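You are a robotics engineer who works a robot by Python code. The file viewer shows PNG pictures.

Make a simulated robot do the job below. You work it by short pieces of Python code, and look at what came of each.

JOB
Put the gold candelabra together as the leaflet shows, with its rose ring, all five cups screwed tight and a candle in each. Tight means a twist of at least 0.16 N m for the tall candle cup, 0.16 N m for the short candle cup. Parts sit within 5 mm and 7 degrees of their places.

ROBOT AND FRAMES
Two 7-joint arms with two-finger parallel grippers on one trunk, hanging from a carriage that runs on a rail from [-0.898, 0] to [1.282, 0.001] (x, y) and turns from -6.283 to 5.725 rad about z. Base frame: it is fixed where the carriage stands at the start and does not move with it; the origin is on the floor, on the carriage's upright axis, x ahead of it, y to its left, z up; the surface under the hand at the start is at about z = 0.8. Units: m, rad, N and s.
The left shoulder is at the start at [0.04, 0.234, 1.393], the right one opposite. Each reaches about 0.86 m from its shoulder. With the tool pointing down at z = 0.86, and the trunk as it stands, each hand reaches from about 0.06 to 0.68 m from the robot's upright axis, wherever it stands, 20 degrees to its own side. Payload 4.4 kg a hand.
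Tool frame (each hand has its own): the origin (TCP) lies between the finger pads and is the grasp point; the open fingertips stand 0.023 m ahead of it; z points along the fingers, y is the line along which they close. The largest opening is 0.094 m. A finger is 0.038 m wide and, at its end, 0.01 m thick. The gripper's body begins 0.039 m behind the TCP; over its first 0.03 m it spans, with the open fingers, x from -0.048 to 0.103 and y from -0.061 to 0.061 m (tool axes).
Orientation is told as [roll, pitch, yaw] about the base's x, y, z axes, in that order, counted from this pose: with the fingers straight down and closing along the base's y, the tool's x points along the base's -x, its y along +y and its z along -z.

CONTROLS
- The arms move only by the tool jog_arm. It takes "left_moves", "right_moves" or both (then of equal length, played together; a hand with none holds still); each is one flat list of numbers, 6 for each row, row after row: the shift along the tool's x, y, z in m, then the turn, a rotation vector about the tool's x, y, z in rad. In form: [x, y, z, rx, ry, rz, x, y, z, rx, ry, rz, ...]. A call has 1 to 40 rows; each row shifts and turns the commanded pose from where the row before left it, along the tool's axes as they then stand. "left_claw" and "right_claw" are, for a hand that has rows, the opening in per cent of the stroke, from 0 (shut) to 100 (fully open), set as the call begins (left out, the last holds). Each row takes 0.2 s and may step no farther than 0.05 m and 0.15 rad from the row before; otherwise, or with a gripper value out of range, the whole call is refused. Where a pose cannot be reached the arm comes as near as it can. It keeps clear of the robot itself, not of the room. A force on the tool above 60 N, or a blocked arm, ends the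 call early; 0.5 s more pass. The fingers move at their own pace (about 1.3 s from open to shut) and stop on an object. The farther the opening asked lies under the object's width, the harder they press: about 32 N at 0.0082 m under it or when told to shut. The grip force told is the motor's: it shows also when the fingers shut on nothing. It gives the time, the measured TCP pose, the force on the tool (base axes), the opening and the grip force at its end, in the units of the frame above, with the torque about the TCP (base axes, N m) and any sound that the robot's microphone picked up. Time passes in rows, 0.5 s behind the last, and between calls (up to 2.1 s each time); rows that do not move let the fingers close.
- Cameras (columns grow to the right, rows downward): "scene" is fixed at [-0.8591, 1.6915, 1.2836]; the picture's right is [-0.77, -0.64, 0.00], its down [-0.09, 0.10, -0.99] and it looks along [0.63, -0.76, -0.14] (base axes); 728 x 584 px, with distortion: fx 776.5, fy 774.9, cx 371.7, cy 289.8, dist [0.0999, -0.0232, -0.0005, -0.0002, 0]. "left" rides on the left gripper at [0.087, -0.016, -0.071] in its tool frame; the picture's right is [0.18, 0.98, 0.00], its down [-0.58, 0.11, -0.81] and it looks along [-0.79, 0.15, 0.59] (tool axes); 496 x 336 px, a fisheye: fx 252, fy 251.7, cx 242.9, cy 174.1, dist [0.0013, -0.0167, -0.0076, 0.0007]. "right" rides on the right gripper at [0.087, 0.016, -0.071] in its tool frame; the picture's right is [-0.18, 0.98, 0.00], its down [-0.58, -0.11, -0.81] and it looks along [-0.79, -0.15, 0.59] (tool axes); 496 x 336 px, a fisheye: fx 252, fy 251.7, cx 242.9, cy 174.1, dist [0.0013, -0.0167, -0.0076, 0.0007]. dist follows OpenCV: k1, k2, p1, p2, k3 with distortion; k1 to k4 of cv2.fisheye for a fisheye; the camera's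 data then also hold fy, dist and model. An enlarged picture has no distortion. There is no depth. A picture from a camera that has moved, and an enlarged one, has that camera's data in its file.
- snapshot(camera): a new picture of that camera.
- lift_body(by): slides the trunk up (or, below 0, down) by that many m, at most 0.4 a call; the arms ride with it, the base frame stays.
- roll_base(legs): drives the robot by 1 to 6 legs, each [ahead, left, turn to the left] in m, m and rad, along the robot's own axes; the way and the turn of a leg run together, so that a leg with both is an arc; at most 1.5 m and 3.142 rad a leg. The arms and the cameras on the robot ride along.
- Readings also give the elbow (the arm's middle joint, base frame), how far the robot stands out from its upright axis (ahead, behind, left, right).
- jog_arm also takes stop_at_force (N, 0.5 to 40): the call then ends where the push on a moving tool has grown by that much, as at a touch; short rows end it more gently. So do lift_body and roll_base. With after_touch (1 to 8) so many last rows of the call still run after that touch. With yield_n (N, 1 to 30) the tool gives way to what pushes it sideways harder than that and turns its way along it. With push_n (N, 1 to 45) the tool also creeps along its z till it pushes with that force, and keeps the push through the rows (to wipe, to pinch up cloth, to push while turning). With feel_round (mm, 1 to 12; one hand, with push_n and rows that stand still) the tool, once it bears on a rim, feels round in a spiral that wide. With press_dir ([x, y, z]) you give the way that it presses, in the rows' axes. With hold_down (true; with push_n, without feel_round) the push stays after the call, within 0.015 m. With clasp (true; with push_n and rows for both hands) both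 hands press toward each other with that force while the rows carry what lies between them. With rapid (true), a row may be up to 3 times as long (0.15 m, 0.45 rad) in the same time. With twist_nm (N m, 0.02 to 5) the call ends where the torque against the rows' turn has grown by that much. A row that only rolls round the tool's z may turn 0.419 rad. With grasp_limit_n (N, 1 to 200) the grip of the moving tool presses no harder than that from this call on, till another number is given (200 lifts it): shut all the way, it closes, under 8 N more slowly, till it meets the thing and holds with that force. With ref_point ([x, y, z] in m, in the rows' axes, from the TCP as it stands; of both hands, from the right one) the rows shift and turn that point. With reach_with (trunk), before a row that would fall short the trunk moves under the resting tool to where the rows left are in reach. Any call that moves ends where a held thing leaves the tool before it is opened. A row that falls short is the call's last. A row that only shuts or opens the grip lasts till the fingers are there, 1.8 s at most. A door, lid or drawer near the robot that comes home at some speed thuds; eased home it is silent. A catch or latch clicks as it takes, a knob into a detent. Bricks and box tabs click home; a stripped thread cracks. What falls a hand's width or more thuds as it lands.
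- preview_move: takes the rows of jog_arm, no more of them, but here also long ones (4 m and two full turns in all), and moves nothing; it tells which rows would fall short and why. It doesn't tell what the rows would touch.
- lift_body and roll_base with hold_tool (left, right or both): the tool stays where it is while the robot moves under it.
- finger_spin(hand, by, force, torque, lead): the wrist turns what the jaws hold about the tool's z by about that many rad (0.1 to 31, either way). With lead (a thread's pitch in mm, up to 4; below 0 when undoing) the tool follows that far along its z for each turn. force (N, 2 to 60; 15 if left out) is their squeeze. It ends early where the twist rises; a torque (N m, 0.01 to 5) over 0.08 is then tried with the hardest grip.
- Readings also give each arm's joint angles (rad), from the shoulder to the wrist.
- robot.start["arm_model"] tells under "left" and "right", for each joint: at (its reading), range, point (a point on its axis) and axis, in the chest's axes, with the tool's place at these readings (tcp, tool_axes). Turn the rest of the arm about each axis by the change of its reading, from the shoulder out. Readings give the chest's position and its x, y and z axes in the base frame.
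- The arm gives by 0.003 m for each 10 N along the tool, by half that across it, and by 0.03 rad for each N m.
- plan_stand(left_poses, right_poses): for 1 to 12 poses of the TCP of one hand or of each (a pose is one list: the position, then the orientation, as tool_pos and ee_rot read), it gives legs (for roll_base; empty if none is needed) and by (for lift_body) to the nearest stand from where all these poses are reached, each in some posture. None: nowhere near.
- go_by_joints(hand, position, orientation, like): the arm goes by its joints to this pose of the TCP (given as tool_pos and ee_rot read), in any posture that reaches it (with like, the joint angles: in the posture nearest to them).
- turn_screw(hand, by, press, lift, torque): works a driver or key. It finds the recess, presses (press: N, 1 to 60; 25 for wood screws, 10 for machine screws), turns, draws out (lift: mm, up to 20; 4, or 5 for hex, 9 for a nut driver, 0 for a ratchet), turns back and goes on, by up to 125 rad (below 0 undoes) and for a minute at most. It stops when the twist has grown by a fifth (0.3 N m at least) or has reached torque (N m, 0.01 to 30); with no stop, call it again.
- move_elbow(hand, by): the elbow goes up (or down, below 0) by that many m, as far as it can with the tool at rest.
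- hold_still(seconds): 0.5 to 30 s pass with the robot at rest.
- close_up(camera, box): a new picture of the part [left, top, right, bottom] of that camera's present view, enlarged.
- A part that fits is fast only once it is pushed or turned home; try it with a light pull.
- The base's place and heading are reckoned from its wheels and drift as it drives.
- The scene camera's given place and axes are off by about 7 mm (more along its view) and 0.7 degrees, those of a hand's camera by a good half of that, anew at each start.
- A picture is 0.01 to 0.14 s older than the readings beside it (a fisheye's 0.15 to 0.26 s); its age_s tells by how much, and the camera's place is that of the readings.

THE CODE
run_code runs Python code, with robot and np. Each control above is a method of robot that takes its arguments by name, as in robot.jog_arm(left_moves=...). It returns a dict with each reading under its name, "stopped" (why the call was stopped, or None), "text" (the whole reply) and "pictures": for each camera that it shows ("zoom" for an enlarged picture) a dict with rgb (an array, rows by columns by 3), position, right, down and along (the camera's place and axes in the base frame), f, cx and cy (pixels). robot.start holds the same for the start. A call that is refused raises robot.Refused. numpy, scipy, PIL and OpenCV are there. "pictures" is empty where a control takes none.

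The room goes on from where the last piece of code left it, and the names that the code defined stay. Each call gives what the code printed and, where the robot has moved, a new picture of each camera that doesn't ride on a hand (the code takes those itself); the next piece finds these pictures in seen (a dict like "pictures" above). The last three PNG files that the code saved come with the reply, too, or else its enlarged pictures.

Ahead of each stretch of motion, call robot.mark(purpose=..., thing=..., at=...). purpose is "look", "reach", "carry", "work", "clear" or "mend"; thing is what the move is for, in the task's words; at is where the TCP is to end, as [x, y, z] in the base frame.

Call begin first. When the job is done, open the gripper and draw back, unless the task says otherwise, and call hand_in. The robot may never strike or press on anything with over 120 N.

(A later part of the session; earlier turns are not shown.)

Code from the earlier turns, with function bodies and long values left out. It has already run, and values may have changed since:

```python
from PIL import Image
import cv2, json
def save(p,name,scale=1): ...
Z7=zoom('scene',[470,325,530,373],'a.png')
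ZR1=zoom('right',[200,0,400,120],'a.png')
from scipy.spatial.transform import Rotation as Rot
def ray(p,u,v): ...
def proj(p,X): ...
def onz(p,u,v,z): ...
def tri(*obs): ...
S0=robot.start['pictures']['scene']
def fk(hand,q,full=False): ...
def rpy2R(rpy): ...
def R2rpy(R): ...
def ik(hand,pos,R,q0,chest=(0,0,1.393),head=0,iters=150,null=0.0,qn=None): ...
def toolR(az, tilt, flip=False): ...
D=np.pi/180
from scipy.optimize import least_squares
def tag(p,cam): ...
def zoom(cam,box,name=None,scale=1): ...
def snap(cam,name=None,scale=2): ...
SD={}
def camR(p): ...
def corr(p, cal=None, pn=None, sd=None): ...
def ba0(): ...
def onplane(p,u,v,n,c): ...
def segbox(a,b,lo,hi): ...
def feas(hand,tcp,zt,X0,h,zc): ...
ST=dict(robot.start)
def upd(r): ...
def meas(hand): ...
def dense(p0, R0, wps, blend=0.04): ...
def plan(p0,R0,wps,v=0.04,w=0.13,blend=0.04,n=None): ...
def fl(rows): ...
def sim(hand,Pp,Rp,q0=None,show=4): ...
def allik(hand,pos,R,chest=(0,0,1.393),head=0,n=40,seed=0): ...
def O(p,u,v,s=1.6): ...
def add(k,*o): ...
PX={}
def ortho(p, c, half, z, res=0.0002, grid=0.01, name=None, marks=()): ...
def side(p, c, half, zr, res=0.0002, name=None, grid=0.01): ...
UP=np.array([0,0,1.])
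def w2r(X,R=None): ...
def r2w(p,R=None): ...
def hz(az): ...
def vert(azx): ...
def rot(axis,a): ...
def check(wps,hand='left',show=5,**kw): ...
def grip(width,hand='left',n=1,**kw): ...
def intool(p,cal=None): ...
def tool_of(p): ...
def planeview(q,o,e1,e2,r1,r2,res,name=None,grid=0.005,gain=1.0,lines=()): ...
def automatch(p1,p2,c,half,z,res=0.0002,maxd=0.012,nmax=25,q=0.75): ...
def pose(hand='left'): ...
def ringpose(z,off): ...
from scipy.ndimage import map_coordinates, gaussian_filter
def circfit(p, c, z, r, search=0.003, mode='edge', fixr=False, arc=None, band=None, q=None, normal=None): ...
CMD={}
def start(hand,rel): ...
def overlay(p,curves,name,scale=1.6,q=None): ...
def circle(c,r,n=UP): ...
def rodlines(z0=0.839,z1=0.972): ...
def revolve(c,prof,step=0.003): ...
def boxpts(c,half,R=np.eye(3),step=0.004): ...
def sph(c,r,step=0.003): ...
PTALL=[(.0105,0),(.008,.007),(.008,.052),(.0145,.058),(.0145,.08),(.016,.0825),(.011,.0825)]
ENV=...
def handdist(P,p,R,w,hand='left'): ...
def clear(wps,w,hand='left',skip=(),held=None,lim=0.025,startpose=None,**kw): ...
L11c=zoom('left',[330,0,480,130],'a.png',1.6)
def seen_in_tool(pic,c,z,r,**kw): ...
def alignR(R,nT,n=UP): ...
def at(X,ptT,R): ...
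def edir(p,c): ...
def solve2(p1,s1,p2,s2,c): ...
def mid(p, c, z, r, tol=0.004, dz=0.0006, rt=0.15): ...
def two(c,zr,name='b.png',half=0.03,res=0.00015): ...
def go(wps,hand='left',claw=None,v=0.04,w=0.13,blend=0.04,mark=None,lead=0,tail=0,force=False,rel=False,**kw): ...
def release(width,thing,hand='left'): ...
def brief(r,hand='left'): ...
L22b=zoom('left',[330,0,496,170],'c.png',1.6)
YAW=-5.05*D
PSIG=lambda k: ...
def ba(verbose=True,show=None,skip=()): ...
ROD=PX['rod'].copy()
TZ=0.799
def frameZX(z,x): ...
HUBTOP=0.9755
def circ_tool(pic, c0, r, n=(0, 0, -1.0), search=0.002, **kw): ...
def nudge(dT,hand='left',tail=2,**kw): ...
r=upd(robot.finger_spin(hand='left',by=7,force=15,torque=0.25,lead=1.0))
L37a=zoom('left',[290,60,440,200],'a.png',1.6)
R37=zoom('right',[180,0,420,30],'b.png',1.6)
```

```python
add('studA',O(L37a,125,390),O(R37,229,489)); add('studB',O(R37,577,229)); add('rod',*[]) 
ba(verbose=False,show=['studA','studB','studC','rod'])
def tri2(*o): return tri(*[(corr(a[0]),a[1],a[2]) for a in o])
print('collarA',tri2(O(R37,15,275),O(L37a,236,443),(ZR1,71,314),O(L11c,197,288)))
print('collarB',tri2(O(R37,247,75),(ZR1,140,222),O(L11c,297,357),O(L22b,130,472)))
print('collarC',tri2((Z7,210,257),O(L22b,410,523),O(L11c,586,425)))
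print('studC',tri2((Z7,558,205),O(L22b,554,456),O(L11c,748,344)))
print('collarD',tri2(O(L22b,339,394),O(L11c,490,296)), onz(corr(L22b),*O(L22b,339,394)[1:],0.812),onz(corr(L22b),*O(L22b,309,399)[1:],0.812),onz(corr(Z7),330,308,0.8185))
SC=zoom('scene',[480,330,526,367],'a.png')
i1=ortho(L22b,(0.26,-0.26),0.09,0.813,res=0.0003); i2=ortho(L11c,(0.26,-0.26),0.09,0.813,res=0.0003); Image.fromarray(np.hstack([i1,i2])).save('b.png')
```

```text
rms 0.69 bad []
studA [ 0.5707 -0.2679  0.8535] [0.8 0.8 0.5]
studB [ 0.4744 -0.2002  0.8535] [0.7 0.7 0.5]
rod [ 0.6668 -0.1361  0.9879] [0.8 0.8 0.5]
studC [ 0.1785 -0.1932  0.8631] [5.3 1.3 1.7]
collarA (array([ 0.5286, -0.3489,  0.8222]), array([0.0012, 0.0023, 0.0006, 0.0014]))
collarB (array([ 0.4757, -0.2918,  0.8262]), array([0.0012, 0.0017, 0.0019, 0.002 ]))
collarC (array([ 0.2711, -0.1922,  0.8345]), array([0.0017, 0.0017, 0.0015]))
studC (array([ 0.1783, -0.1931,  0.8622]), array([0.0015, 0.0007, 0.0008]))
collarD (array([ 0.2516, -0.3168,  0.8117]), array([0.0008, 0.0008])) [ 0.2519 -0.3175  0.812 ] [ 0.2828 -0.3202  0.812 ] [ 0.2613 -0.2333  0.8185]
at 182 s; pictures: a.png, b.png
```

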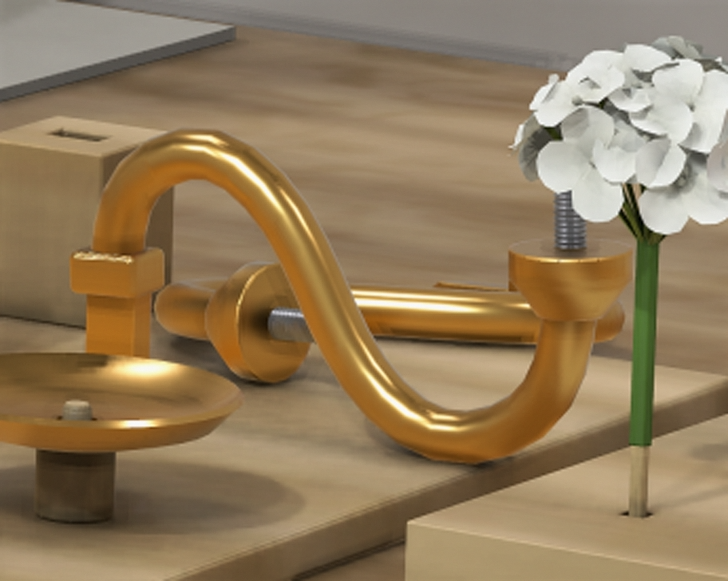

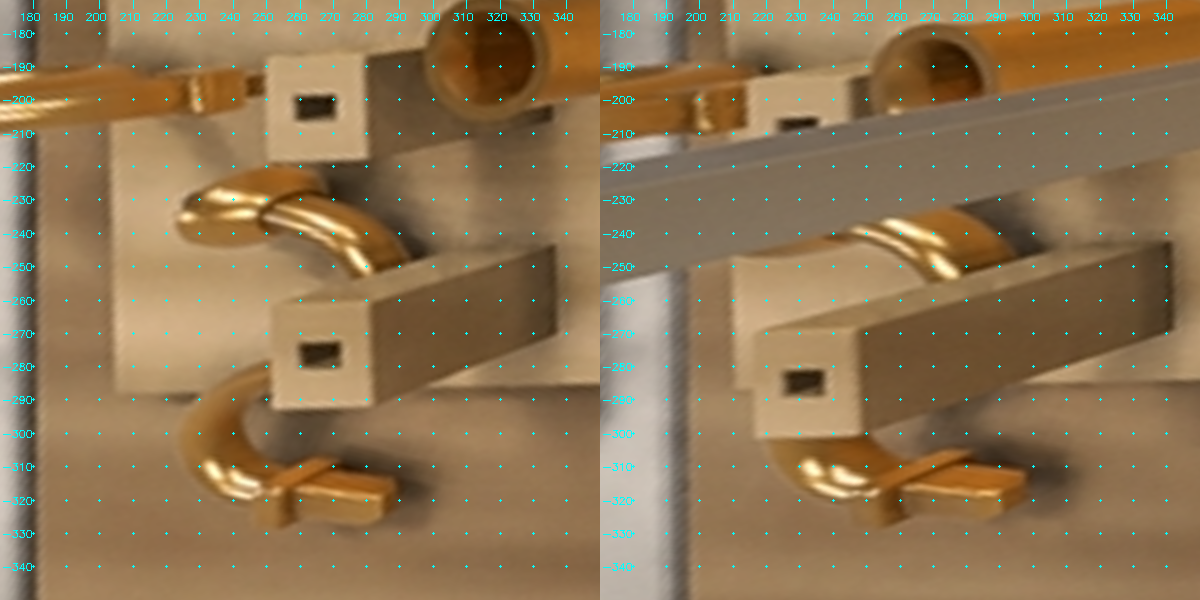

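```python
def armview(p,col,stud,name=None,res=0.00016):
    e=np.array(stud)-np.array(col); e[2]=0; e/=np.linalg.norm(e)
    return planeview(corr(p),np.r_[col[:2],0],e,(0,0,-1),(-.015,.11),(-.875,-.79),res,name)
cA=np.array([0.5286,-0.3489,0.8222]); cB=np.array([0.4757,-0.2918,0.8262]); cC=np.array([0.2711,-0.1922,0.8345])
armview(SC,cC,PX['studC'],'a.png')
SA=zoom('scene',[408,316,456,354]); armview(SA,cA,PX['studA'],'b.png')
i1=armview(L11c,cB,PX['studB'],res=0.00025); i2=armview(L11c,cA,PX['studA'],res=0.00025); i3=armview(R37,cA,PX['studA'],res=0.00025); i4=armview(R37,cB,PX['studB'],res=0.00025)
Image.fromarray(np.vstack([np.hstack([i1,i4]),np.hstack([i2,i3])])).save('c.png')
```

```text
at 182 s; pictures: a.png, b.png, c.png
```

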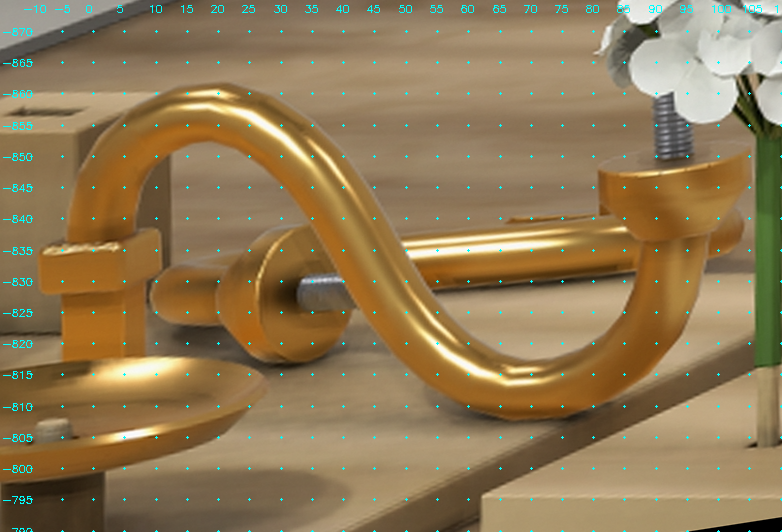

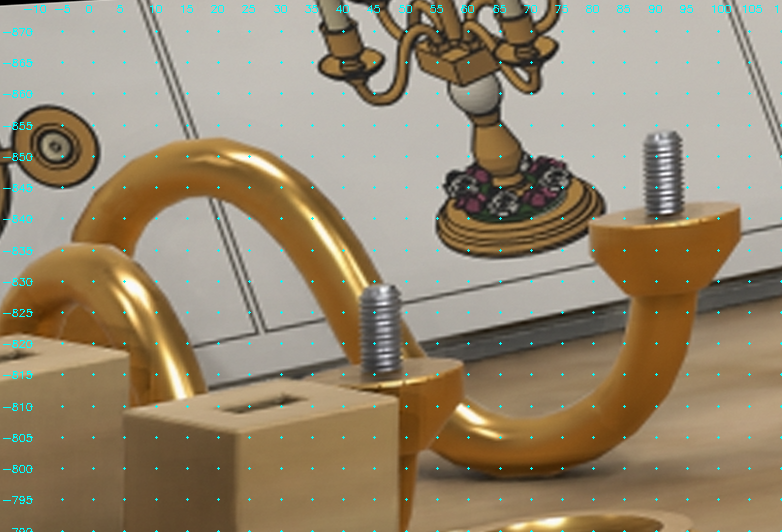

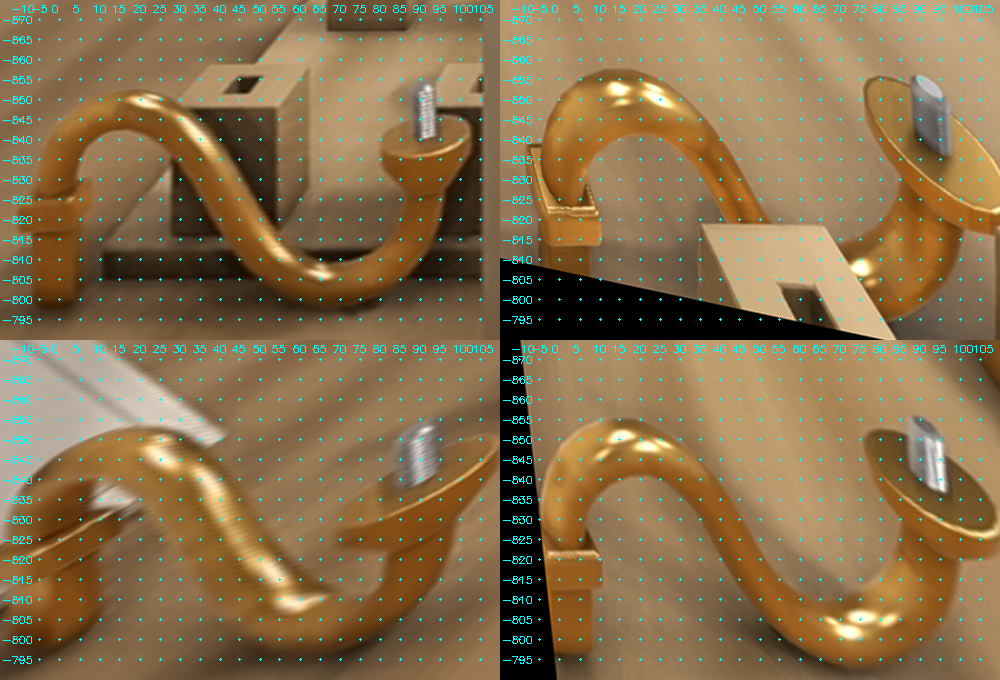

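```python
from scipy.interpolate import CubicSpline
cl=np.array([(0,.027),(.0015,.036),(.0085,.0455),(.018,.049),(.028,.046),(.038,.036),(.046,.0235),(.055,.0115),(.063,.006),(.070,.0045),(.080,.007),(.088,.016),(.091,.029)])
sl=np.r_[0,np.cumsum(np.linalg.norm(np.diff(cl,axis=0),axis=1))]; CL=CubicSpline(sl,cl)(np.linspace(0,sl[-1],70)); CL3=np.stack([CL[:,0],0*CL[:,0],CL[:,1]],1)
def armpts():
    out=[boxpts(np.array([0,0,.0105]),(.005,.003,.0105),step=.003),boxpts(np.array([0,0,.024]),(.007,.005,.003),step=.003),revolve(np.array([.091,0,0]),[(.005,.029),(.011,.037),(.011,.041),(.003,.041),(.003,.0545),(0,.0545)])]
    T=np.gradient(CL3,axis=0); T/=np.linalg.norm(T,axis=1)[:,None]; N=np.cross(T,[0,1,0])
    for a in np.arange(0,6.28,np.pi/4): out.append(CL3+0.0045*(np.cos(a)*N+np.sin(a)*np.array([0,1.,0])))
    return np.vstack(out)
ARMP=armpts()
def armframe(col,stud,z0):
    a=np.arctan2(stud[1]-col[1],stud[0]-col[0]); R=rot(UP,a); return np.r_[stud[:2],z0]-R@[.091,0,0],R
ARM={'A':armframe(cA,PX['studA'],TZ),'B':armframe(cB,PX['studB'],TZ),'C':armframe(cC,PX['studC'],TZ+.008),'D':(np.array([0.279,-0.319,0.811]),np.stack([hz(88*D),-UP,hz(178*D)],1))}
def slot(k): a=YAW+k*np.pi/2; return np.r_[ROD[:2],HUBTOP-0.021]+0.019*hz(a),rot(UP,a)
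HUBTOP=0.9757
GV=(np.array([.03,0,.055]),np.diag([1.,-1,-1])); GVi=(GV[0],np.diag([-1.,1,-1]))
tD=np.array([-.57,0,.82]); GDu=(np.array([.044,-.019,.027]),frameZX([0,1,0],tD)); GDd=(GDu[0],frameZX([0,1,0],-tD))
def mul(A,B): return A[0]+A[1]@B[0],A[1]@B[1]
def inv(A): return -A[1].T@A[0],A[1].T
def opts(T,X0,h,zc,hand='left'):
    s=[(q,P) for q,P in allik(hand,T[0],T[1],(X0,0,zc),h,n=14) if P[3][2]<zc-0.1 and abs(q[2])<2.0 and -1<q[0]<1.6]
    return s
def summ(T,X0,h,zc):
    s=opts(T,X0,h,zc)
    if not s: return 'none'
    a=[q for q,P in s if q[5]<0]; b=[q for q,P in s if q[5]>=0]
    f=lambda L: '-' if not L else 'q2 %.1f..%.1f q4 %.1f q5 %.1f..%.1f q7 %s'%(min(q[1] for q in L),max(q[1] for q in L),L[0][3],min(q[4] for q in L),max(q[4] for q in L),sorted({round(float(q[6]),1) for q in L}))
    return f(a)+' || '+f(b)
TASK={'pickA':mul(ARM['A'],GV),'pickB':mul(ARM['B'],GV),'pickC':mul(ARM['C'],GV),'pickDu':mul(ARM['D'],GDu),'pickDd':mul(ARM['D'],GDd)}
for k in range(4): TASK['slot%d'%k]=mul(slot(k),GV)
for k in (2,3): TASK['Du%d'%k]=mul(slot(k),GDu); TASK['Dd%d'%k]=mul(slot(k),GDd)
for k,T in TASK.items(): print(k,summ(T,0.2,-60*D,1.473))
print('hoop',tri2(O(L22b,580,340),(S0,583,352)), 'yellow flower',tri2(O(L22b,793,335),(S0,545,320)),'white',tri2(O(L22b,780,550),(S0,521,339)))
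```

```text
pickA q2 -0.4..0.3 q4 1.1 q5 -0.5..0.7 q7 [-1.1, -0.8, -0.2] || q2 -0.3..-0.3 q4 1.1 q5 2.8..2.8 q7 [2.1]
pickB q2 -0.4..0.4 q4 1.4 q5 -0.4..0.5 q7 [-0.6, -0.5, -0.4, 0.4] || q2 -0.3..0.4 q4 1.4 q5 -2.6..2.9 q7 [-2.7, 2.7]
pickC q2 -0.4..-0.1 q4 1.5 q5 -0.5..-0.2 q7 [1.5, 1.9] || q2 -0.4..0.1 q4 1.5 q5 -2.8..2.6 q7 [-1.6, -0.6]
pickDu q2 -0.4..-0.3 q4 1.1 q5 -0.5..-0.3 q7 [2.2, 2.4] || q2 -0.4..-0.0 q4 1.1 q5 -2.8..2.7 q7 [-1.0, -0.3, -0.2]
pickDd q2 -0.4..-0.0 q4 1.1 q5 -0.5..0.3 q7 [-1.0, -0.8, -0.3] || q2 -0.4..-0.3 q4 1.1 q5 2.7..2.8 q7 [2.2, 2.3]
slot0 q2 -0.3..1.1 q4 1.8 q5 -0.4..1.0 q7 [-3.0, -2.3, -1.5, -1.3] || q2 -0.4..0.3 q4 1.8 q5 -2.9..2.6 q7 [-0.0, 0.9]
slot1 q2 -0.4..1.2 q4 2.0 q5 -0.3..0.9 q7 [-1.5, -1.3, -1.1, -1.0, 0.3] || q2 -0.3..1.2 q4 2.0 q5 -2.3..2.9 q7 [-3.0, -2.7, 1.7]
slot2 q2 -0.4..0.8 q4 2.1 q5 -0.3..0.7 q7 [0.3, 1.2, 1.7] || q2 -0.4..0.8 q4 2.1 q5 -2.7..2.8 q7 [-2.8, -1.8, -1.5]
slot3 q2 -0.4..0.9 q4 1.9 q5 -0.4..0.8 q7 [-3.0, 1.8, 2.3] || q2 -0.4..0.4 q4 1.9 q5 -2.9..2.7 q7 [-1.3, -0.5, -0.4]
Du2 q2 -0.4..1.0 q4 1.6 q5 -2.6..1.4 q7 [0.4, 0.6, 1.8] || q2 -0.4..0.9 q4 1.6 q5 -1.7..0.7 q7 [-2.6, -2.3, -2.0, -1.8, -1.6, -1.3]
Dd2 q2 -0.4..1.0 q4 1.6 q5 -2.7..1.4 q7 [-2.7, -2.6, -2.5, -1.3] || q2 0.8..0.9 q4 1.6 q5 0.5..0.6 q7 [0.5, 0.6]
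Du3 q2 -0.3..0.5 q4 1.5 q5 -2.2..-1.0 q7 [-0.7, -0.5] || q2 0.4..0.4 q4 1.5 q5 1.9..1.9 q7 [2.5]
Dd3 q2 -0.2..0.4 q4 1.5 q5 -2.0..-1.1 q7 [2.5, 2.6] || q2 -0.3..-0.3 q4 1.5 q5 1.0..1.0 q7 [-0.5]
hoop (array([ 0.0272, -0.2872,  0.8382]), array([0.0014, 0.0014])) yellow flower (array([ 0.0976, -0.1953,  0.9259]), array([0.0061, 0.0061])) white (array([ 0.0973, -0.0701,  0.8978]), array([0.0003, 0.0003]))
at 182 s; pictures: none, as the robot has not moved
```

```python
ENV['tall']=revolve(np.r_[ROD[:2],HUBTOP],PTALL)
robot.mark(purpose='clear',thing='tall candle cup',at=[float(a) for a in np.array(ST['left_tool_pos'])+[0,0,0.10]])
r=upd(robot.lift_body(by=0.10)); brief(r); brief(r,'right')
assert not r['stopped']
hd=-0.691; dx=0.2-0.467
robot.mark(purpose='reach',thing='candelabra arms (step 7)',at=[0.34,-0.195,1.15])
r=upd(robot.roll_base(legs=[[dx*np.cos(hd),-dx*np.sin(hd),0],[0,0,-60*D-hd]])); 
STAND=3; SD[3]=SD[2].copy(); CMD['left']=None
print(r['robot x, y, heading'],r['chest position'],r['stopped'])
r=upd(robot.hold_still(seconds=0.5)); brief(r); brief(r,'right')
L38=snap('left','l.png'); R38=snap('right','r.png')
```

```text
t 183.8 stop:  | p [ 0.6663 -0.1368  1.1488] rpy [  -0.    -0.1 -179.6] F [-0.8, 0.1, 0.5] T [-0.05, 0.0, 0.0] w 0.0456 0.1 
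   q [1.283, 0.264, -1.984, 2.306, 1.033, -1.415, -0.298] elbow [0.9609, -0.0166, 1.3753] chest z 1.4924
t 183.8 stop:  | p [ 0.4703 -0.3396  1.1102] rpy [  0.2 -34.8  20.1] F [-0.2, 0.1, -0.7] T [0.02, 0.0, -0.02] w 0.0147 0.0 
   q [-0.672, 0.401, 0.202, 2.44, 0.908, -1.368, -0.862] elbow [0.1086, -0.2015, 1.2056] chest z 1.4924
[0.2015, 0.0006, -1.056] [0.2003, 0.0004, 1.492] None
t 187.6 stop:  | p [ 0.3389 -0.1969  1.1484] rpy [  0.    0.  159.8] F [-0.4, 0.2, 0.6] T [0.02, 0.0, -0.02] w 0.0456 0.0 
   q [1.285, 0.264, -1.984, 2.307, 1.035, -1.415, -0.298] elbow [0.6592, -0.1888, 1.3752] chest z 1.492
    {'left_mean force': [0.29, 0.57, -0.21]}
t 187.6 stop:  | p [ 0.0833 -0.3182  1.1092] rpy [  0.3 -34.8  -0.6] F [-0.1, -0.5, 1.0] T [-0.02, 0.0, 0.01] w 0.0147 0.0 
   q [-0.67, 0.401, 0.202, 2.442, 0.908, -1.37, -0.86] elbow [-0.2077, -0.0605, 1.2067] chest z 1.492
    {'right_mean force': [0.01, -0.04, 0.16]}
at 188 s; pictures: scene, l.png, r.png
```

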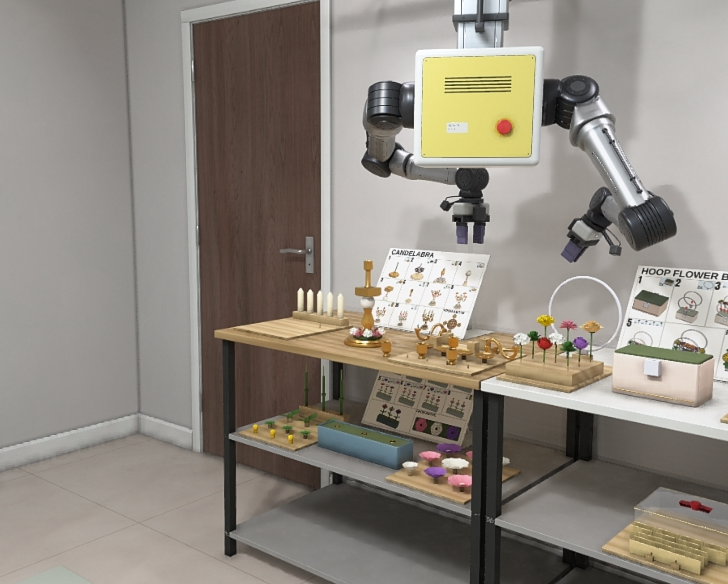

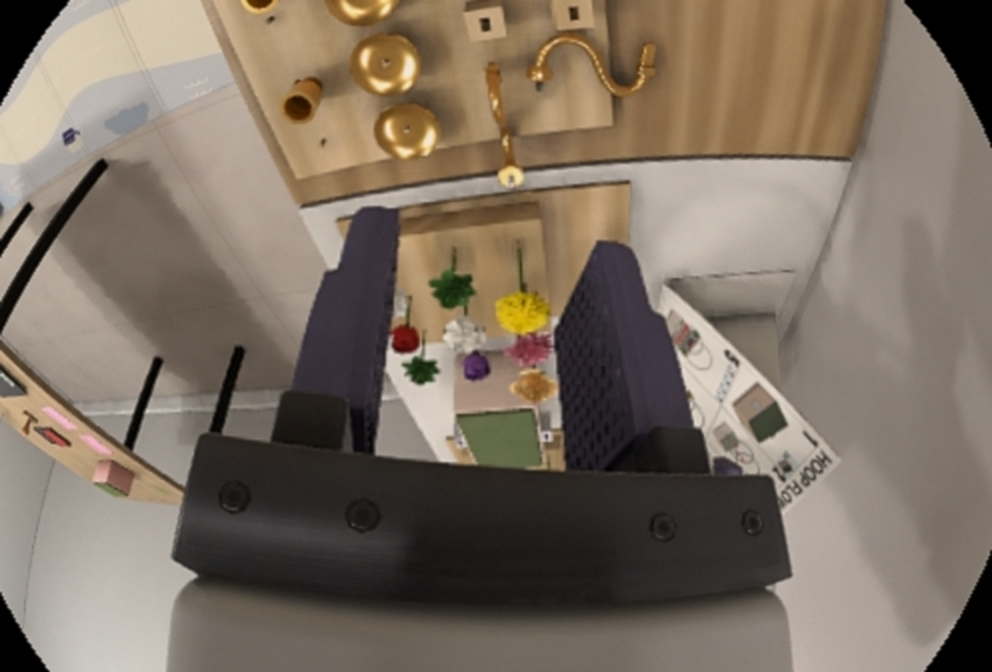

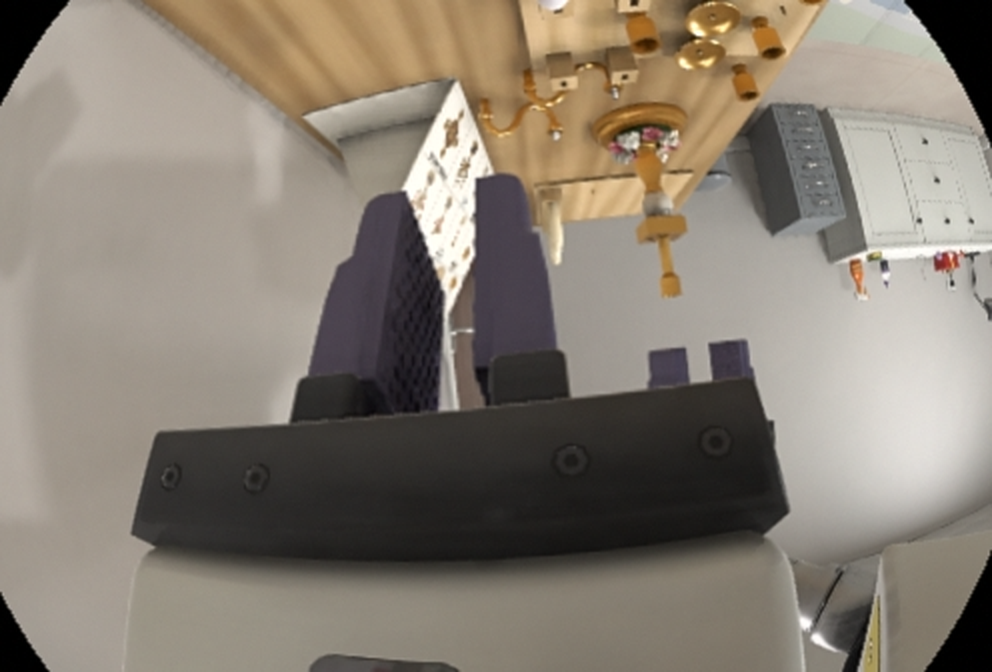

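```python
L38a=zoom('left',[225,0,340,105],'a.png',1.6); L38b=zoom('left',[110,0,235,95],'b.png',1.6)
R38a=zoom('right',[232,0,392,80],'c.png',1.6); R38b=zoom('right',[300,90,365,155])
L38c=zoom('left',[100,0,400,20])
```

```text
at 188 s; pictures: a.png, b.png, c.png
```

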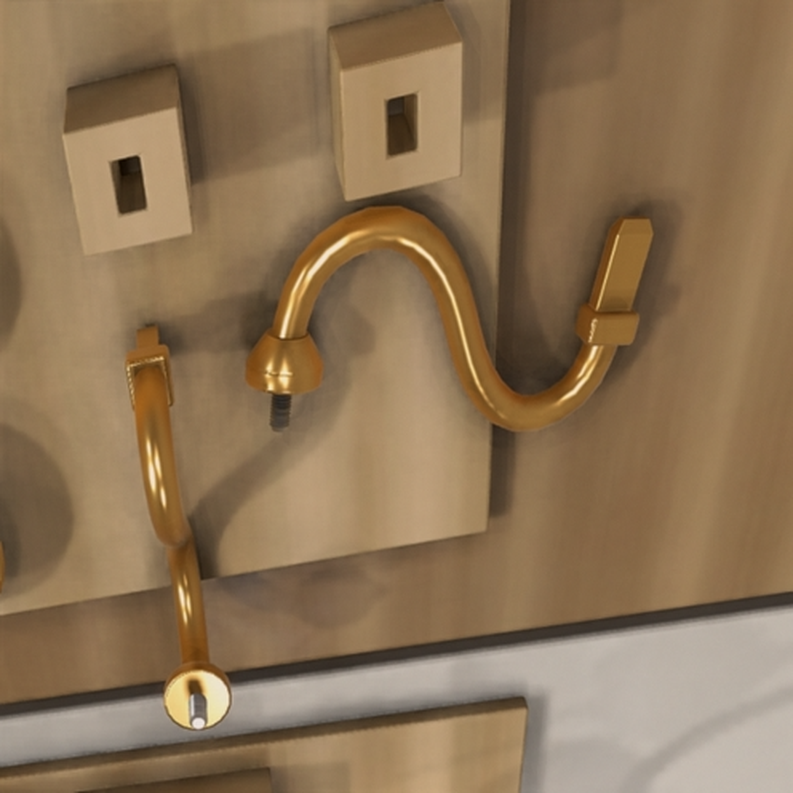

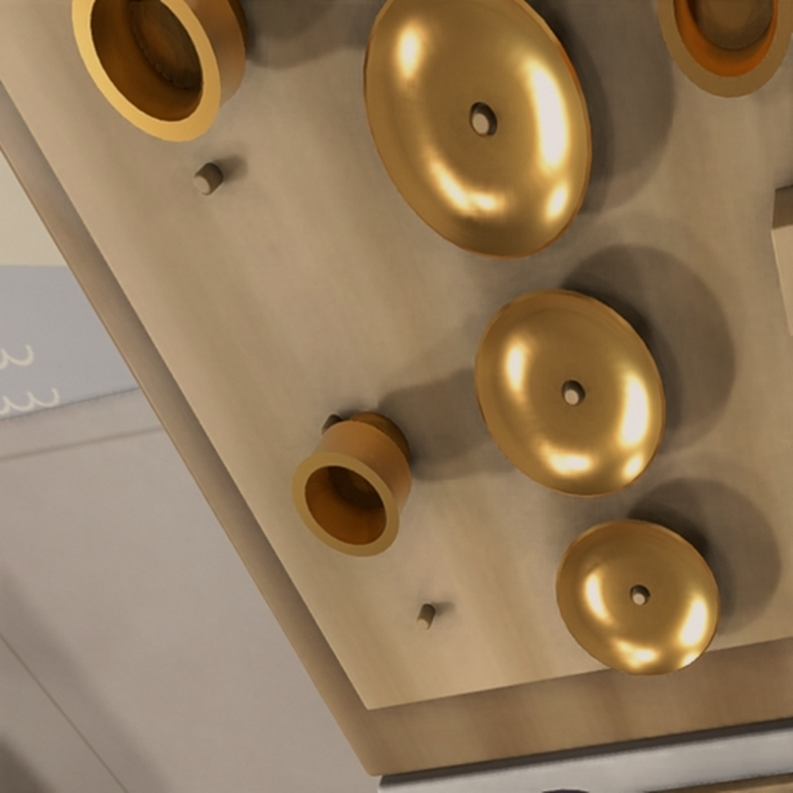

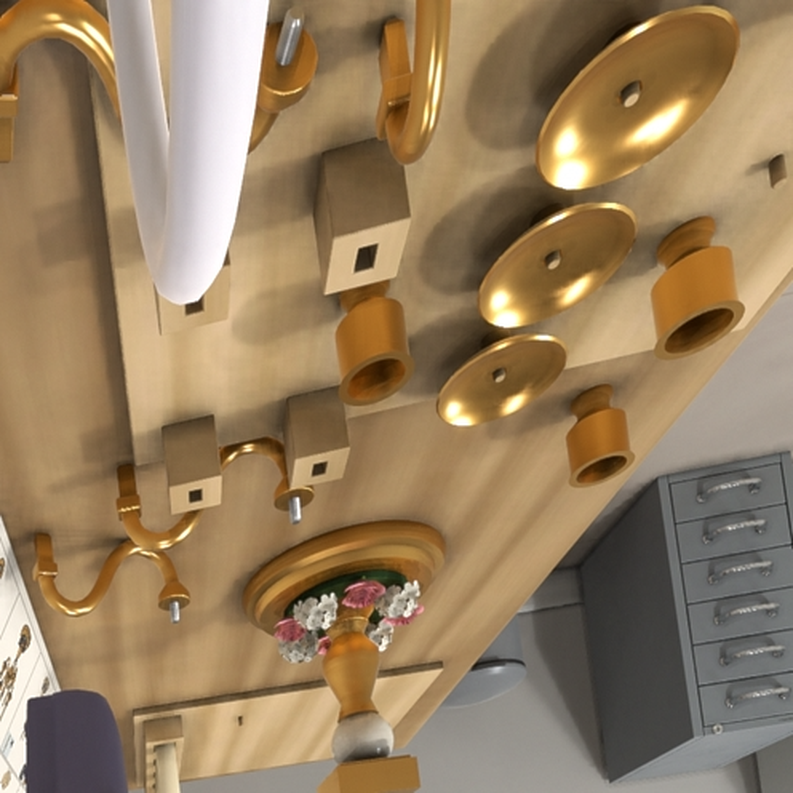

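```python
add('blk3',O(L38a,129,184),O(R38a,366,257)); add('blk4',O(L38a,401,124)); add('studC',O(L38a,199,722))
add('dish2',O(L38b,481,124),O(R38a,553,262)); add('dish3',O(L38b,573,396),O(R38a,632,99)); add('dish4',O(L38b,640,598)); add('dish1',O(R38a,499,378))
add('cup3',O(L38b,346,504)); add('cup1',O(R38a,699,330)); add('cup2',O(R38a,376,379)); add('cup0',O(R38a,602,469))
add('blk1',O(R38a,319,470)); add('blk2',O(R38a,195,496)); add('studA',O(R38a,176,621)); add('studB',O(R38a,296,521)); add('trayA',O(R38a,134,718))
add('studD',O(L38a,279,427),O(R38a,296,13))
ba(show=['rod','studA','studB','studC','studD','blk3','blk4','cup0','cup1','cup2','cup3','dish1','dish2','dish3','dish4'])
ortho(L38a,(0.258,-0.272),0.065,0.8125,res=0.00016,name='a.png')
save(R38b,'b.png',1.6)
```

```text
scene [ 2.  -1.1 -3.4  3.5  0.5 -6.7] +- [2.9 2.6 3.4 1.1 1.2 1.3]
left [-0.9 -5.3 -1.  -2.1  5.2 -4.6] +- [0.2 0.3 0.5 1.5 1.1 1. ]
right [ 6.2  3.2  2.8 -1.7  3.8  6.7] +- [0.5 0.4 0.6 1.4 1.6 1.3]
stands {1: array([-1.2, -0.1, -0.3]), 2: array([ 0.4, -0.2, -0.5]), 3: array([-0.1, -0.6,  0.5])} pose noise rms [0.43 0.53 0.52 1.07 1.28 0.72]
rms 0.78 bad []
studA [ 0.5707 -0.268   0.8533] [0.8 0.7 0.5]
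studB [ 0.4744 -0.2004  0.8532] [0.7 0.7 0.5]
cup0 [ 0.5041 -0.0264  0.8414] [0.8 0.7 0.6]
cup1 [ 0.3885 -0.0394  0.8506] [0.7 0.7 0.6]
cup2 [ 0.3745 -0.1788  0.8504] [0.7 0.8 0.6]
dish2 [ 0.361  -0.1076  0.8272] [0.7 0.7 0.6]
rod [ 0.6666 -0.1362  0.9878] [0.8 0.8 0.5]
blk3 [ 0.3177 -0.1935  0.8417] [0.7 0.8 0.6]
blk4 [ 0.3189 -0.2587  0.8419] [0.8 0.8 0.6]
studC [ 0.1798 -0.1937  0.8628] [1.1 0.9 0.8]
cup3 [ 0.2838 -0.0342  0.8505] [0.8 0.9 0.6]
dish1 [ 0.427  -0.1063  0.8269] [0.8 0.8 0.6]
dish3 [ 0.2949 -0.1089  0.8273] [0.7 0.8 0.6]
dish4 [ 0.2289 -0.111   0.8273] [0.8 0.9 0.6]
studD [ 0.2456 -0.2264  0.8201] [0.8 0.9 0.7]
at 188 s; pictures: a.png, b.png
```

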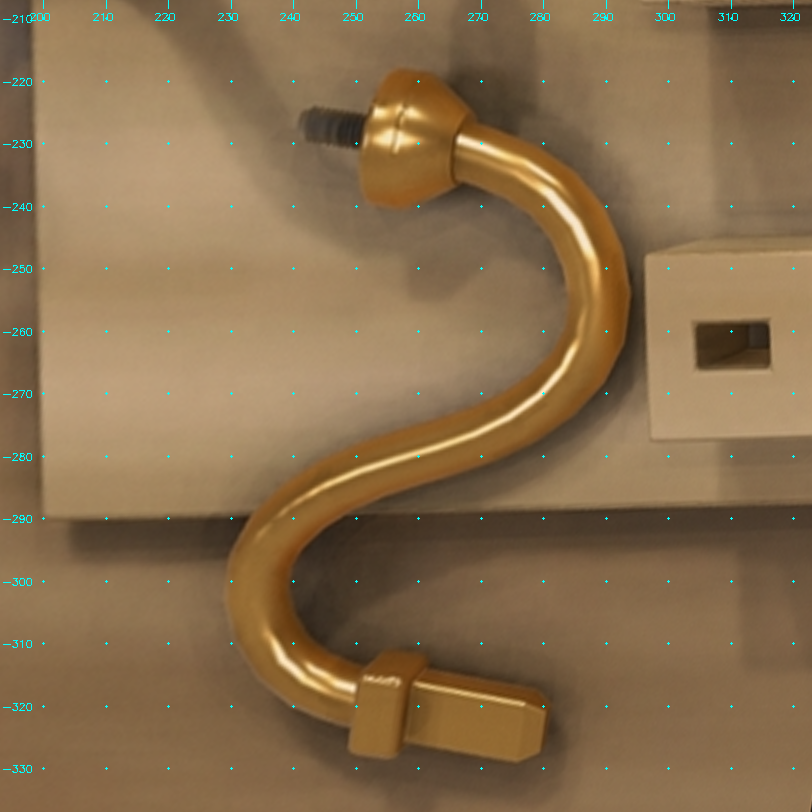

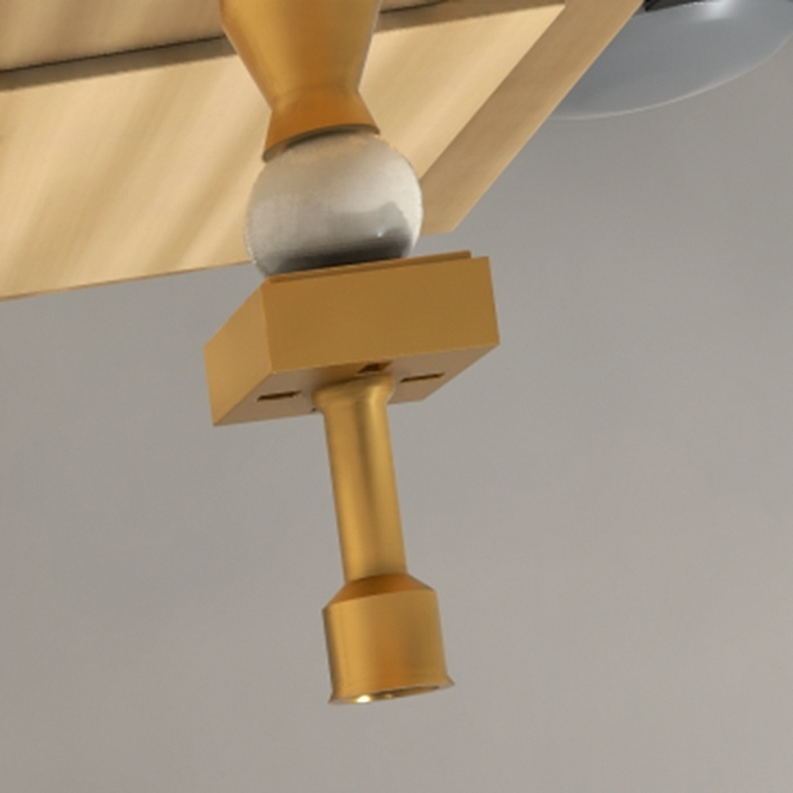

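```python
SH0=dict(off=np.zeros(13),r=0.0045,us=0.091,zs=0.041,zt=0.0545,rs=0.011,zc0=0.021,zc1=0.028)
def shape_cl(sh,n=46):
    c=cl.copy(); c[-1,0]=sh['us']; t=np.gradient(c,axis=0); t/=np.linalg.norm(t,axis=1)[:,None]; o=sh['off'].copy(); o[0]=0; o[-1]=0
    c=c+o[:,None]*np.stack([-t[:,1],t[:,0]],1); cs=CubicSpline(sl,c); s=np.linspace(0.003,sl[-1]-0.003,n); P=cs(s); T=cs(s,1); T/=np.linalg.norm(T,axis=1)[:,None]
    return np.stack([P[:,0],0*s,P[:,1]],1),np.stack([T[:,0],0*s,T[:,1]],1)
def arm_edges(sh,cam):
    # edge points and their directions in the arm's frame, for a camera at cam
    P,T=shape_cl(sh); r=np.full(len(P),sh['r'])
    zs=np.linspace(sh['zs']+.004,sh['zt']-.0015,5); P=np.vstack([P,np.stack([0*zs+sh['us'],0*zs,zs],1)]); T=np.vstack([T,np.tile(UP,(5,1))]); r=np.r_[r,[.0028]*5]
    V=P-cam; V-=T*(V*T).sum(1)[:,None]; d=np.linalg.norm(V,axis=1); V/=d[:,None]; N=np.cross(T,V); k=(r/d)[:,None]
    E=[P+r[:,None]*(s*N*np.sqrt(1-k*k)-V*k) for s in (1,-1)]; Dn=[T,T]
    a=np.linspace(0,2*np.pi,24,endpoint=False); cc=np.stack([np.cos(a),np.sin(a),0*a],1); tt=np.stack([-np.sin(a),np.cos(a),0*a],1)
    E+=[np.array([sh['us'],0,sh['zs']])+sh['rs']*cc,np.array([sh['us'],0,sh['zt']])+0.002*cc[::3]]; Dn+=[tt,tt[::3]]
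    cor=np.array([[.005,.003],[-.005,.003],[-.005,-.003],[.005,-.003]]); ang=np.arctan2(*(cor-cam[:2]).T[::-1])-np.arctan2(-cam[1],-cam[0]); ang=(ang+np.pi)%(2*np.pi)-np.pi
    zz=np.linspace(.005,.017,6)
    for j in (ang.argmin(),ang.argmax()): E.append(np.stack([0*zz+cor[j,0],0*zz+cor[j,1],zz],1)); Dn.append(np.tile(UP,(6,1)))
    return np.vstack(E),np.vstack(Dn)
FE={}
def feat(p):
    if id(p) not in FE:
        im=gaussian_filter(p['rgb'].astype(float),(0.7,0.7,0))+8; s=im.sum(2)
        FE[id(p)]=(p,np.stack([220*(im[...,0]-im[...,2])/s,110*(im[...,1]-im[...,2])/s,14*np.log(s)],-1))
    return FE[id(p)][1]
def edge_search(q,E,Dn,rng):
    uv=proj(q,E); t=proj(q,E+1e-4*Dn)-uv; t/=np.linalg.norm(t,axis=1)[:,None]+1e-12; n=np.stack([-t[:,1],t[:,0]],1)
    sc=q['f']/np.abs((E-q['position'])@q['along']); s=np.linspace(-1,1,41)[None,:]*np.maximum(rng*sc,2)[:,None]
    F=feat(q['src']); U=uv[:,None,:]+s[...,None]*n[:,None,:]
    sm=lambda U: np.stack([map_coordinates(F[...,k],[U[...,1],U[...,0]],order=1,mode='nearest') for k in range(3)],-1)
    g=np.linalg.norm(sm(U+n[:,None,:])-sm(U-n[:,None,:]),axis=-1); g2=g*np.exp(-.5*np.linspace(-1,1,41)**2); j=g2.argmax(1); i=np.arange(len(j))
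    h,w=F.shape[:2]; ok=(j>0)&(j<40)&(g[i,j]>3)&(uv[:,0]>3)&(uv[:,0]<w-4)&(uv[:,1]>3)&(uv[:,1]<h-4)
    return U[i,j],n,ok*np.minimum(g[i,j]/10,1),sc
def withsrc(p,q=None):
    q=dict(corr(p) if q is None else q); q['src']=p; return q
SHK=['r','us','zs','zt','rs']
def fit_arms(poses,views,sh,fit_shape=False,rngs=(.003,.002,.0012,.0008,.0006),prior=(.003,.05),mask=None,shift=True):
    keys=list(poses); base={k:poses[k] for k in keys}; vl=[(k,q) for k in keys for q in views[k]]
    def unpack(x):
        Ps={k:(base[k][0]+x[6*i:6*i+3],base[k][1]@Rot.from_rotvec(x[6*i+3:6*i+6]).as_matrix()) for i,k in enumerate(keys)}; s=dict(sh); j=6*len(keys)
        if fit_shape:
            s['off']=sh['off']+x[j:j+13]
            for i,k in enumerate(SHK): s[k]=sh[k]+x[j+13+i]
            j+=18
        return Ps,s,x[j:].reshape(-1,2)
    def world(k,q,Ps,s):
        p,R=Ps[k]; E,Dn=arm_edges(s,R.T@(q['position']-p)); return E@R.T+p,Dn@R.T
    sg=np.r_[np.tile([prior[0]]*3+[prior[1]]*3 if np.isscalar(prior[0]) else np.r_[prior[0],prior[1]],len(keys)),[.002]*18 if fit_shape else [],[.0007 if shift else 1e-6]*2*len(vl)]; x=np.zeros(len(sg))
    for rng in rngs:
        Ps,s,sf=unpack(x); M=[]
        for (k,q),d in zip(vl,sf):
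            E,Dn=world(k,q,Ps,s); U,n,wt,sc=edge_search(q,E+d[0]*q['right']+d[1]*q['down'],Dn,rng)
            if mask: wt=wt*mask(q,E)
            M.append((U,n,wt,sc))
        def res(x):
            Ps,s,sf=unpack(x); out=[]
            for (k,q),d,(U,n,wt,sc) in zip(vl,sf,M):
                E,_=world(k,q,Ps,s); e=((proj(q,E+d[0]*q['right']+d[1]*q['down'])-U)*n).sum(1)/np.maximum(sc*0.00025,0.6); out.append(wt*np.sign(e)*np.sqrt(2*np.log1p(e*e/2)))
            return np.r_[np.concatenate(out),x/sg]
        o=least_squares(res,x,x_scale=sg,max_nfev=8); x=o.x
    Ps,s,sf=unpack(x); sd=np.sqrt(np.diag(np.linalg.inv(o.jac.T@o.jac)))
    return Ps,s,dict(zip([(k,id(q)) for k,q in vl],sf)),sd
def armdraw(q,T,sh,d=(0,0),size=400):
    p,R=T; E,_=arm_edges(sh,R.T@(q['position']-p)); C=np.array([[a*.007,b*.005,z] for a in(-1,1) for b in(-1,1) for z in(sh['zc0'],sh['zc1'])]+[[a*.0038,b*.002,0] for a in(-1,1) for b in(-1,1)])
    uv=proj(q,np.vstack([E,C])@R.T+p+d[0]*q['right']+d[1]*q['down']); c=(uv.min(0)+uv.max(0))/2; s=size/((uv.max(0)-uv.min(0)).max()*1.15)
    im=cv2.warpAffine(q['rgb'],np.array([[s,0,size/2-s*c[0]],[0,s,size/2-s*c[1]]]),(size,size),flags=cv2.INTER_CUBIC)
    for i,a in enumerate((uv-c)*s+size/2): cv2.circle(im,(int(a[0]*16),int(a[1]*16)),20,(0,80,255) if i<len(E) else (255,0,0),-1,cv2.LINE_AA,4)
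    return im
uD=PX['studD']-np.array([0.252,-0.3215,0.806]); RD=frameZX(hz(173*D),uD-0.0*UP); RD=RD@rot([0,1,0],0)
RD=frameZX(hz(173*D),np.array([0.013,0.091,0.012])); ARM['D']=(PX['studD']-RD@[.091,0,.0545],RD)
VW={'A':[withsrc(p) for p in (SA,R37,L37a,ZR1,R38a)],'B':[withsrc(p) for p in (R37,ZR1,L22b,L11c)],'C':[withsrc(p) for p in (SC,L38a)],'D':[withsrc(p) for p in (L38a,L22b,R38a)]}
ARMF,SH,sf,sd=fit_arms(ARM,VW,SH0,fit_shape=True)
print(SH)
for k,(p,R) in ARMF.items(): print(k,p,'u',R[:,0],'z',R[:,2])
ims=[armdraw(q,ARMF[k],SH,sf[(k,id(q))],330) for k in 'ABCD' for q in VW[k]]; ims+= [0*ims[0]]*(16-len(ims))
Image.fromarray(np.vstack([np.hstack(ims[i:i+4]) for i in range(0,16,4)])).save('a.png')
```

```text
{'off': array([-0.    ,  0.0006,  0.002 ,  0.0018,  0.001 ,  0.    , -0.001 , -0.0009, -0.0002,  0.0006,  0.0008,  0.    , -0.    ]), 'r': np.float64(0.004470177530962411), 'us': np.float64(0.0917702525316868), 'zs': np.float64(0.04126854070727577), 'zt': np.float64(0.054205565736165855), 'rs': np.float64(0.010956153519872038), 'zc0': 0.021, 'zc1': 0.028}
A [ 0.529  -0.3481  0.7966] u [0.4546 0.8903 0.0259] z [ 0.0087 -0.0336  0.9994]
B [ 0.4774 -0.2905  0.7972] u [-0.0354  0.9989  0.0301] z [ 0.0026 -0.03    0.9995]
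C [ 0.2697 -0.192   0.8058] u [-0.9994 -0.0197  0.0272] z [0.0271 0.0041 0.9996]
D [ 0.2838 -0.325   0.8071] u [0.1647 0.9786 0.1231] z [-0.9863  0.1645  0.0119]
at 188 s; pictures: a.png
```

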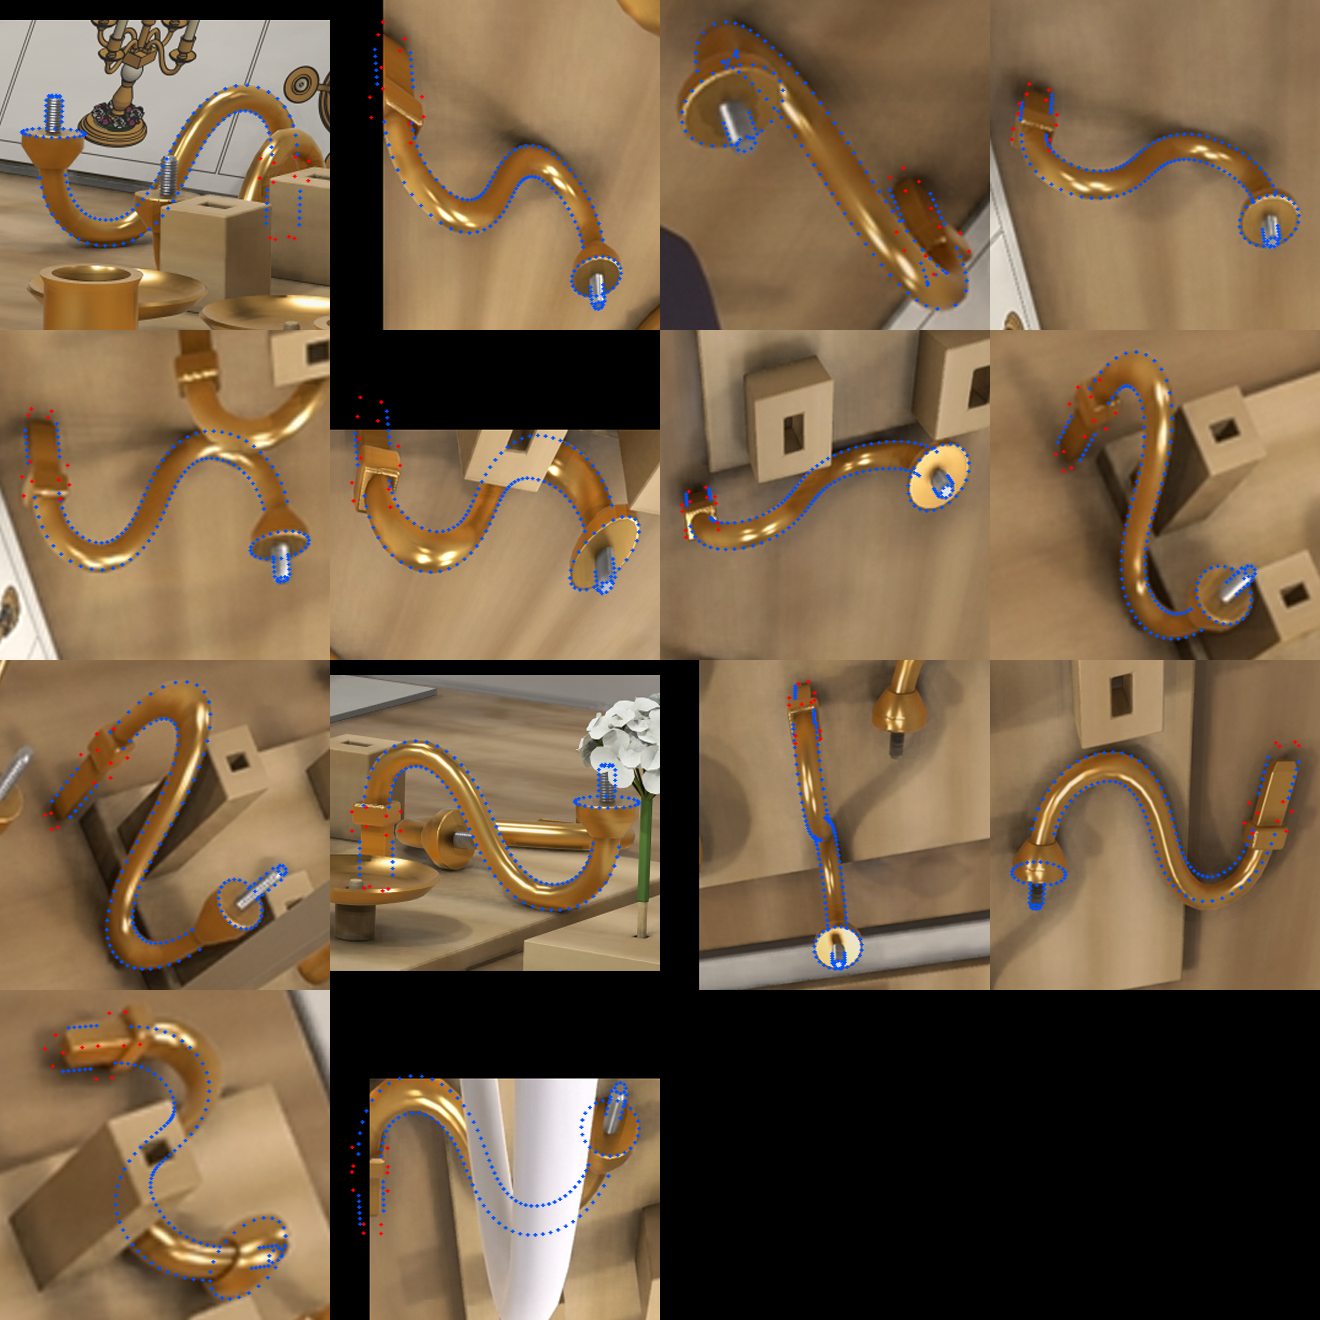

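```python
Pc,_=shape_cl(SH,13); a=4.3*D; M2=np.array([[np.cos(a),np.sin(a)],[-np.sin(a),np.cos(a)]])
cl=np.array([(0,.029),(.0025,.0375),(.010,.0455),(.021,.0485),(.031,.0445),(.0405,.033),(.0475,.0195),(.0555,.0065),(.0635,.001),(.0705,-.0005),(.0805,.0015),(.090,.010),(.0945,.0225)])
sl=np.r_[0,np.cumsum(np.linalg.norm(np.diff(cl,axis=0),axis=1))]
SH0=dict(off=np.zeros(13),r=0.0045,us=0.0945,zs=0.0345,zt=0.0475,rs=0.011,zc0=0.022,zc1=0.029,cu=0.007,cv=0.0052); SHK=['r','us','zs','zt','zc1']
_old=arm_edges
def arm_edges(sh,cam):
    E,Dn=_old(sh,cam); E=[E]; Dn=[Dn]; t=np.linspace(-.7,.7,4)
    def rect(hu,hv,z,top):
        for ax,sg in ((0,1),(0,-1),(1,1),(1,-1)):
            P=np.zeros((4,3)); P[:,2]=z; P[:,ax]=sg*(hu,hv)[ax]; P[:,1-ax]=t*(hu,hv)[1-ax]; d=np.zeros((4,3)); d[:,1-ax]=1
            facev=(cam[2]>z) if top else (cam[2]<z); sidev=sg*cam[ax]>(hu,hv)[ax]
            E.append(P+(0 if (facev or sidev) else 5.0)); Dn.append(d)
    rect(sh['cu'],sh['cv'],sh['zc1'],True); rect(sh['cu'],sh['cv'],sh['zc0'],False); rect(.0037,.002,0,False)
    return np.vstack(E),np.vstack(Dn)
def armdraw(q,T,sh,d=(0,0),size=400):
    p,R=T; E,_=arm_edges(sh,R.T@(q['position']-p)); E=E[np.abs(E).max(1)<1]
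    uv=proj(q,E@R.T+p+d[0]*q['right']+d[1]*q['down']); c=(uv.min(0)+uv.max(0))/2; s=size/((uv.max(0)-uv.min(0)).max()*1.15)
    im=cv2.warpAffine(q['rgb'],np.array([[s,0,size/2-s*c[0]],[0,s,size/2-s*c[1]]]),(size,size),flags=cv2.INTER_CUBIC)
    for i,a in enumerate((uv-c)*s+size/2): cv2.circle(im,(int(a[0]*16),int(a[1]*16)),16,(0,80,255),-1,cv2.LINE_AA,4)
    return im
def near_mask(T): return lambda q,E: (np.linalg.norm(E-np.array([.5,-.2,.9]),axis=1)<1.0)*1.0
ARM2={}
for k in 'ABC':
    R=rot(UP,np.arctan2(ARMF[k][1][1,0],ARMF[k][1][0,0]))@rot([0,1,0],-4.3*D); ARM2[k]=(PX['stud'+k]-R@[.0945,0,.0475],R)
RD=frameZX(hz(171.5*D),np.array([0.014,0.0935,0.014])); ARM2['D']=(PX['studD']-RD@[.0945,0,.0475],RD)
VW['A']=[withsrc(p) for p in (SA,R37,ZR1,R38a)]
ARMF,SH,sf,sd=fit_arms(ARM2,VW,SH0,fit_shape=True,mask=near_mask(0),prior=(.002,.03))
print(SH)
for k,(p,R) in ARMF.items(): print(k,p,'u',R[:,0],'z',R[:,2])
ims=[armdraw(q,ARMF[k],SH,sf[(k,id(q))],400) for k,i in (('A',0),('A',1),('A',2),('A',3),('B',0),('B',3),('C',0),('D',0),('D',1)) for q in [VW[k][i]]]
Image.fromarray(np.vstack([np.hstack(ims[i:i+3]) for i in range(0,9,3)])).save('a.png')
```

```text
{'off': array([-0.    ,  0.    ,  0.0005, -0.0006, -0.0016, -0.0018, -0.0018,  0.0001,  0.0012,  0.0022,  0.0027,  0.0029,  0.    ]), 'r': np.float64(0.004453549511957673), 'us': np.float64(0.09237912658193534), 'zs': np.float64(0.037370213947087255), 'zt': np.float64(0.050325790323802216), 'rs': 0.011, 'zc0': 0.022, 'zc1': np.float64(0.02836757182158315), 'cu': 0.007, 'cv': 0.0052}
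A [ 0.5295 -0.3481  0.7987] u [0.4539 0.89   0.0426] z [ 0.0001 -0.0479  0.9989]
B [ 0.4771 -0.2905  0.7992] u [-0.0343  0.9983  0.0474] z [ 0.0043 -0.0473  0.9989]
C [ 0.2697 -0.1922  0.8081] u [-0.9988 -0.0185  0.0462] z [0.0461 0.0051 0.9989]
D [ 0.2783 -0.3254  0.8062] u [0.1804 0.9774 0.1102] z [-0.9823  0.1734  0.0702]
at 188 s; pictures: a.png
```

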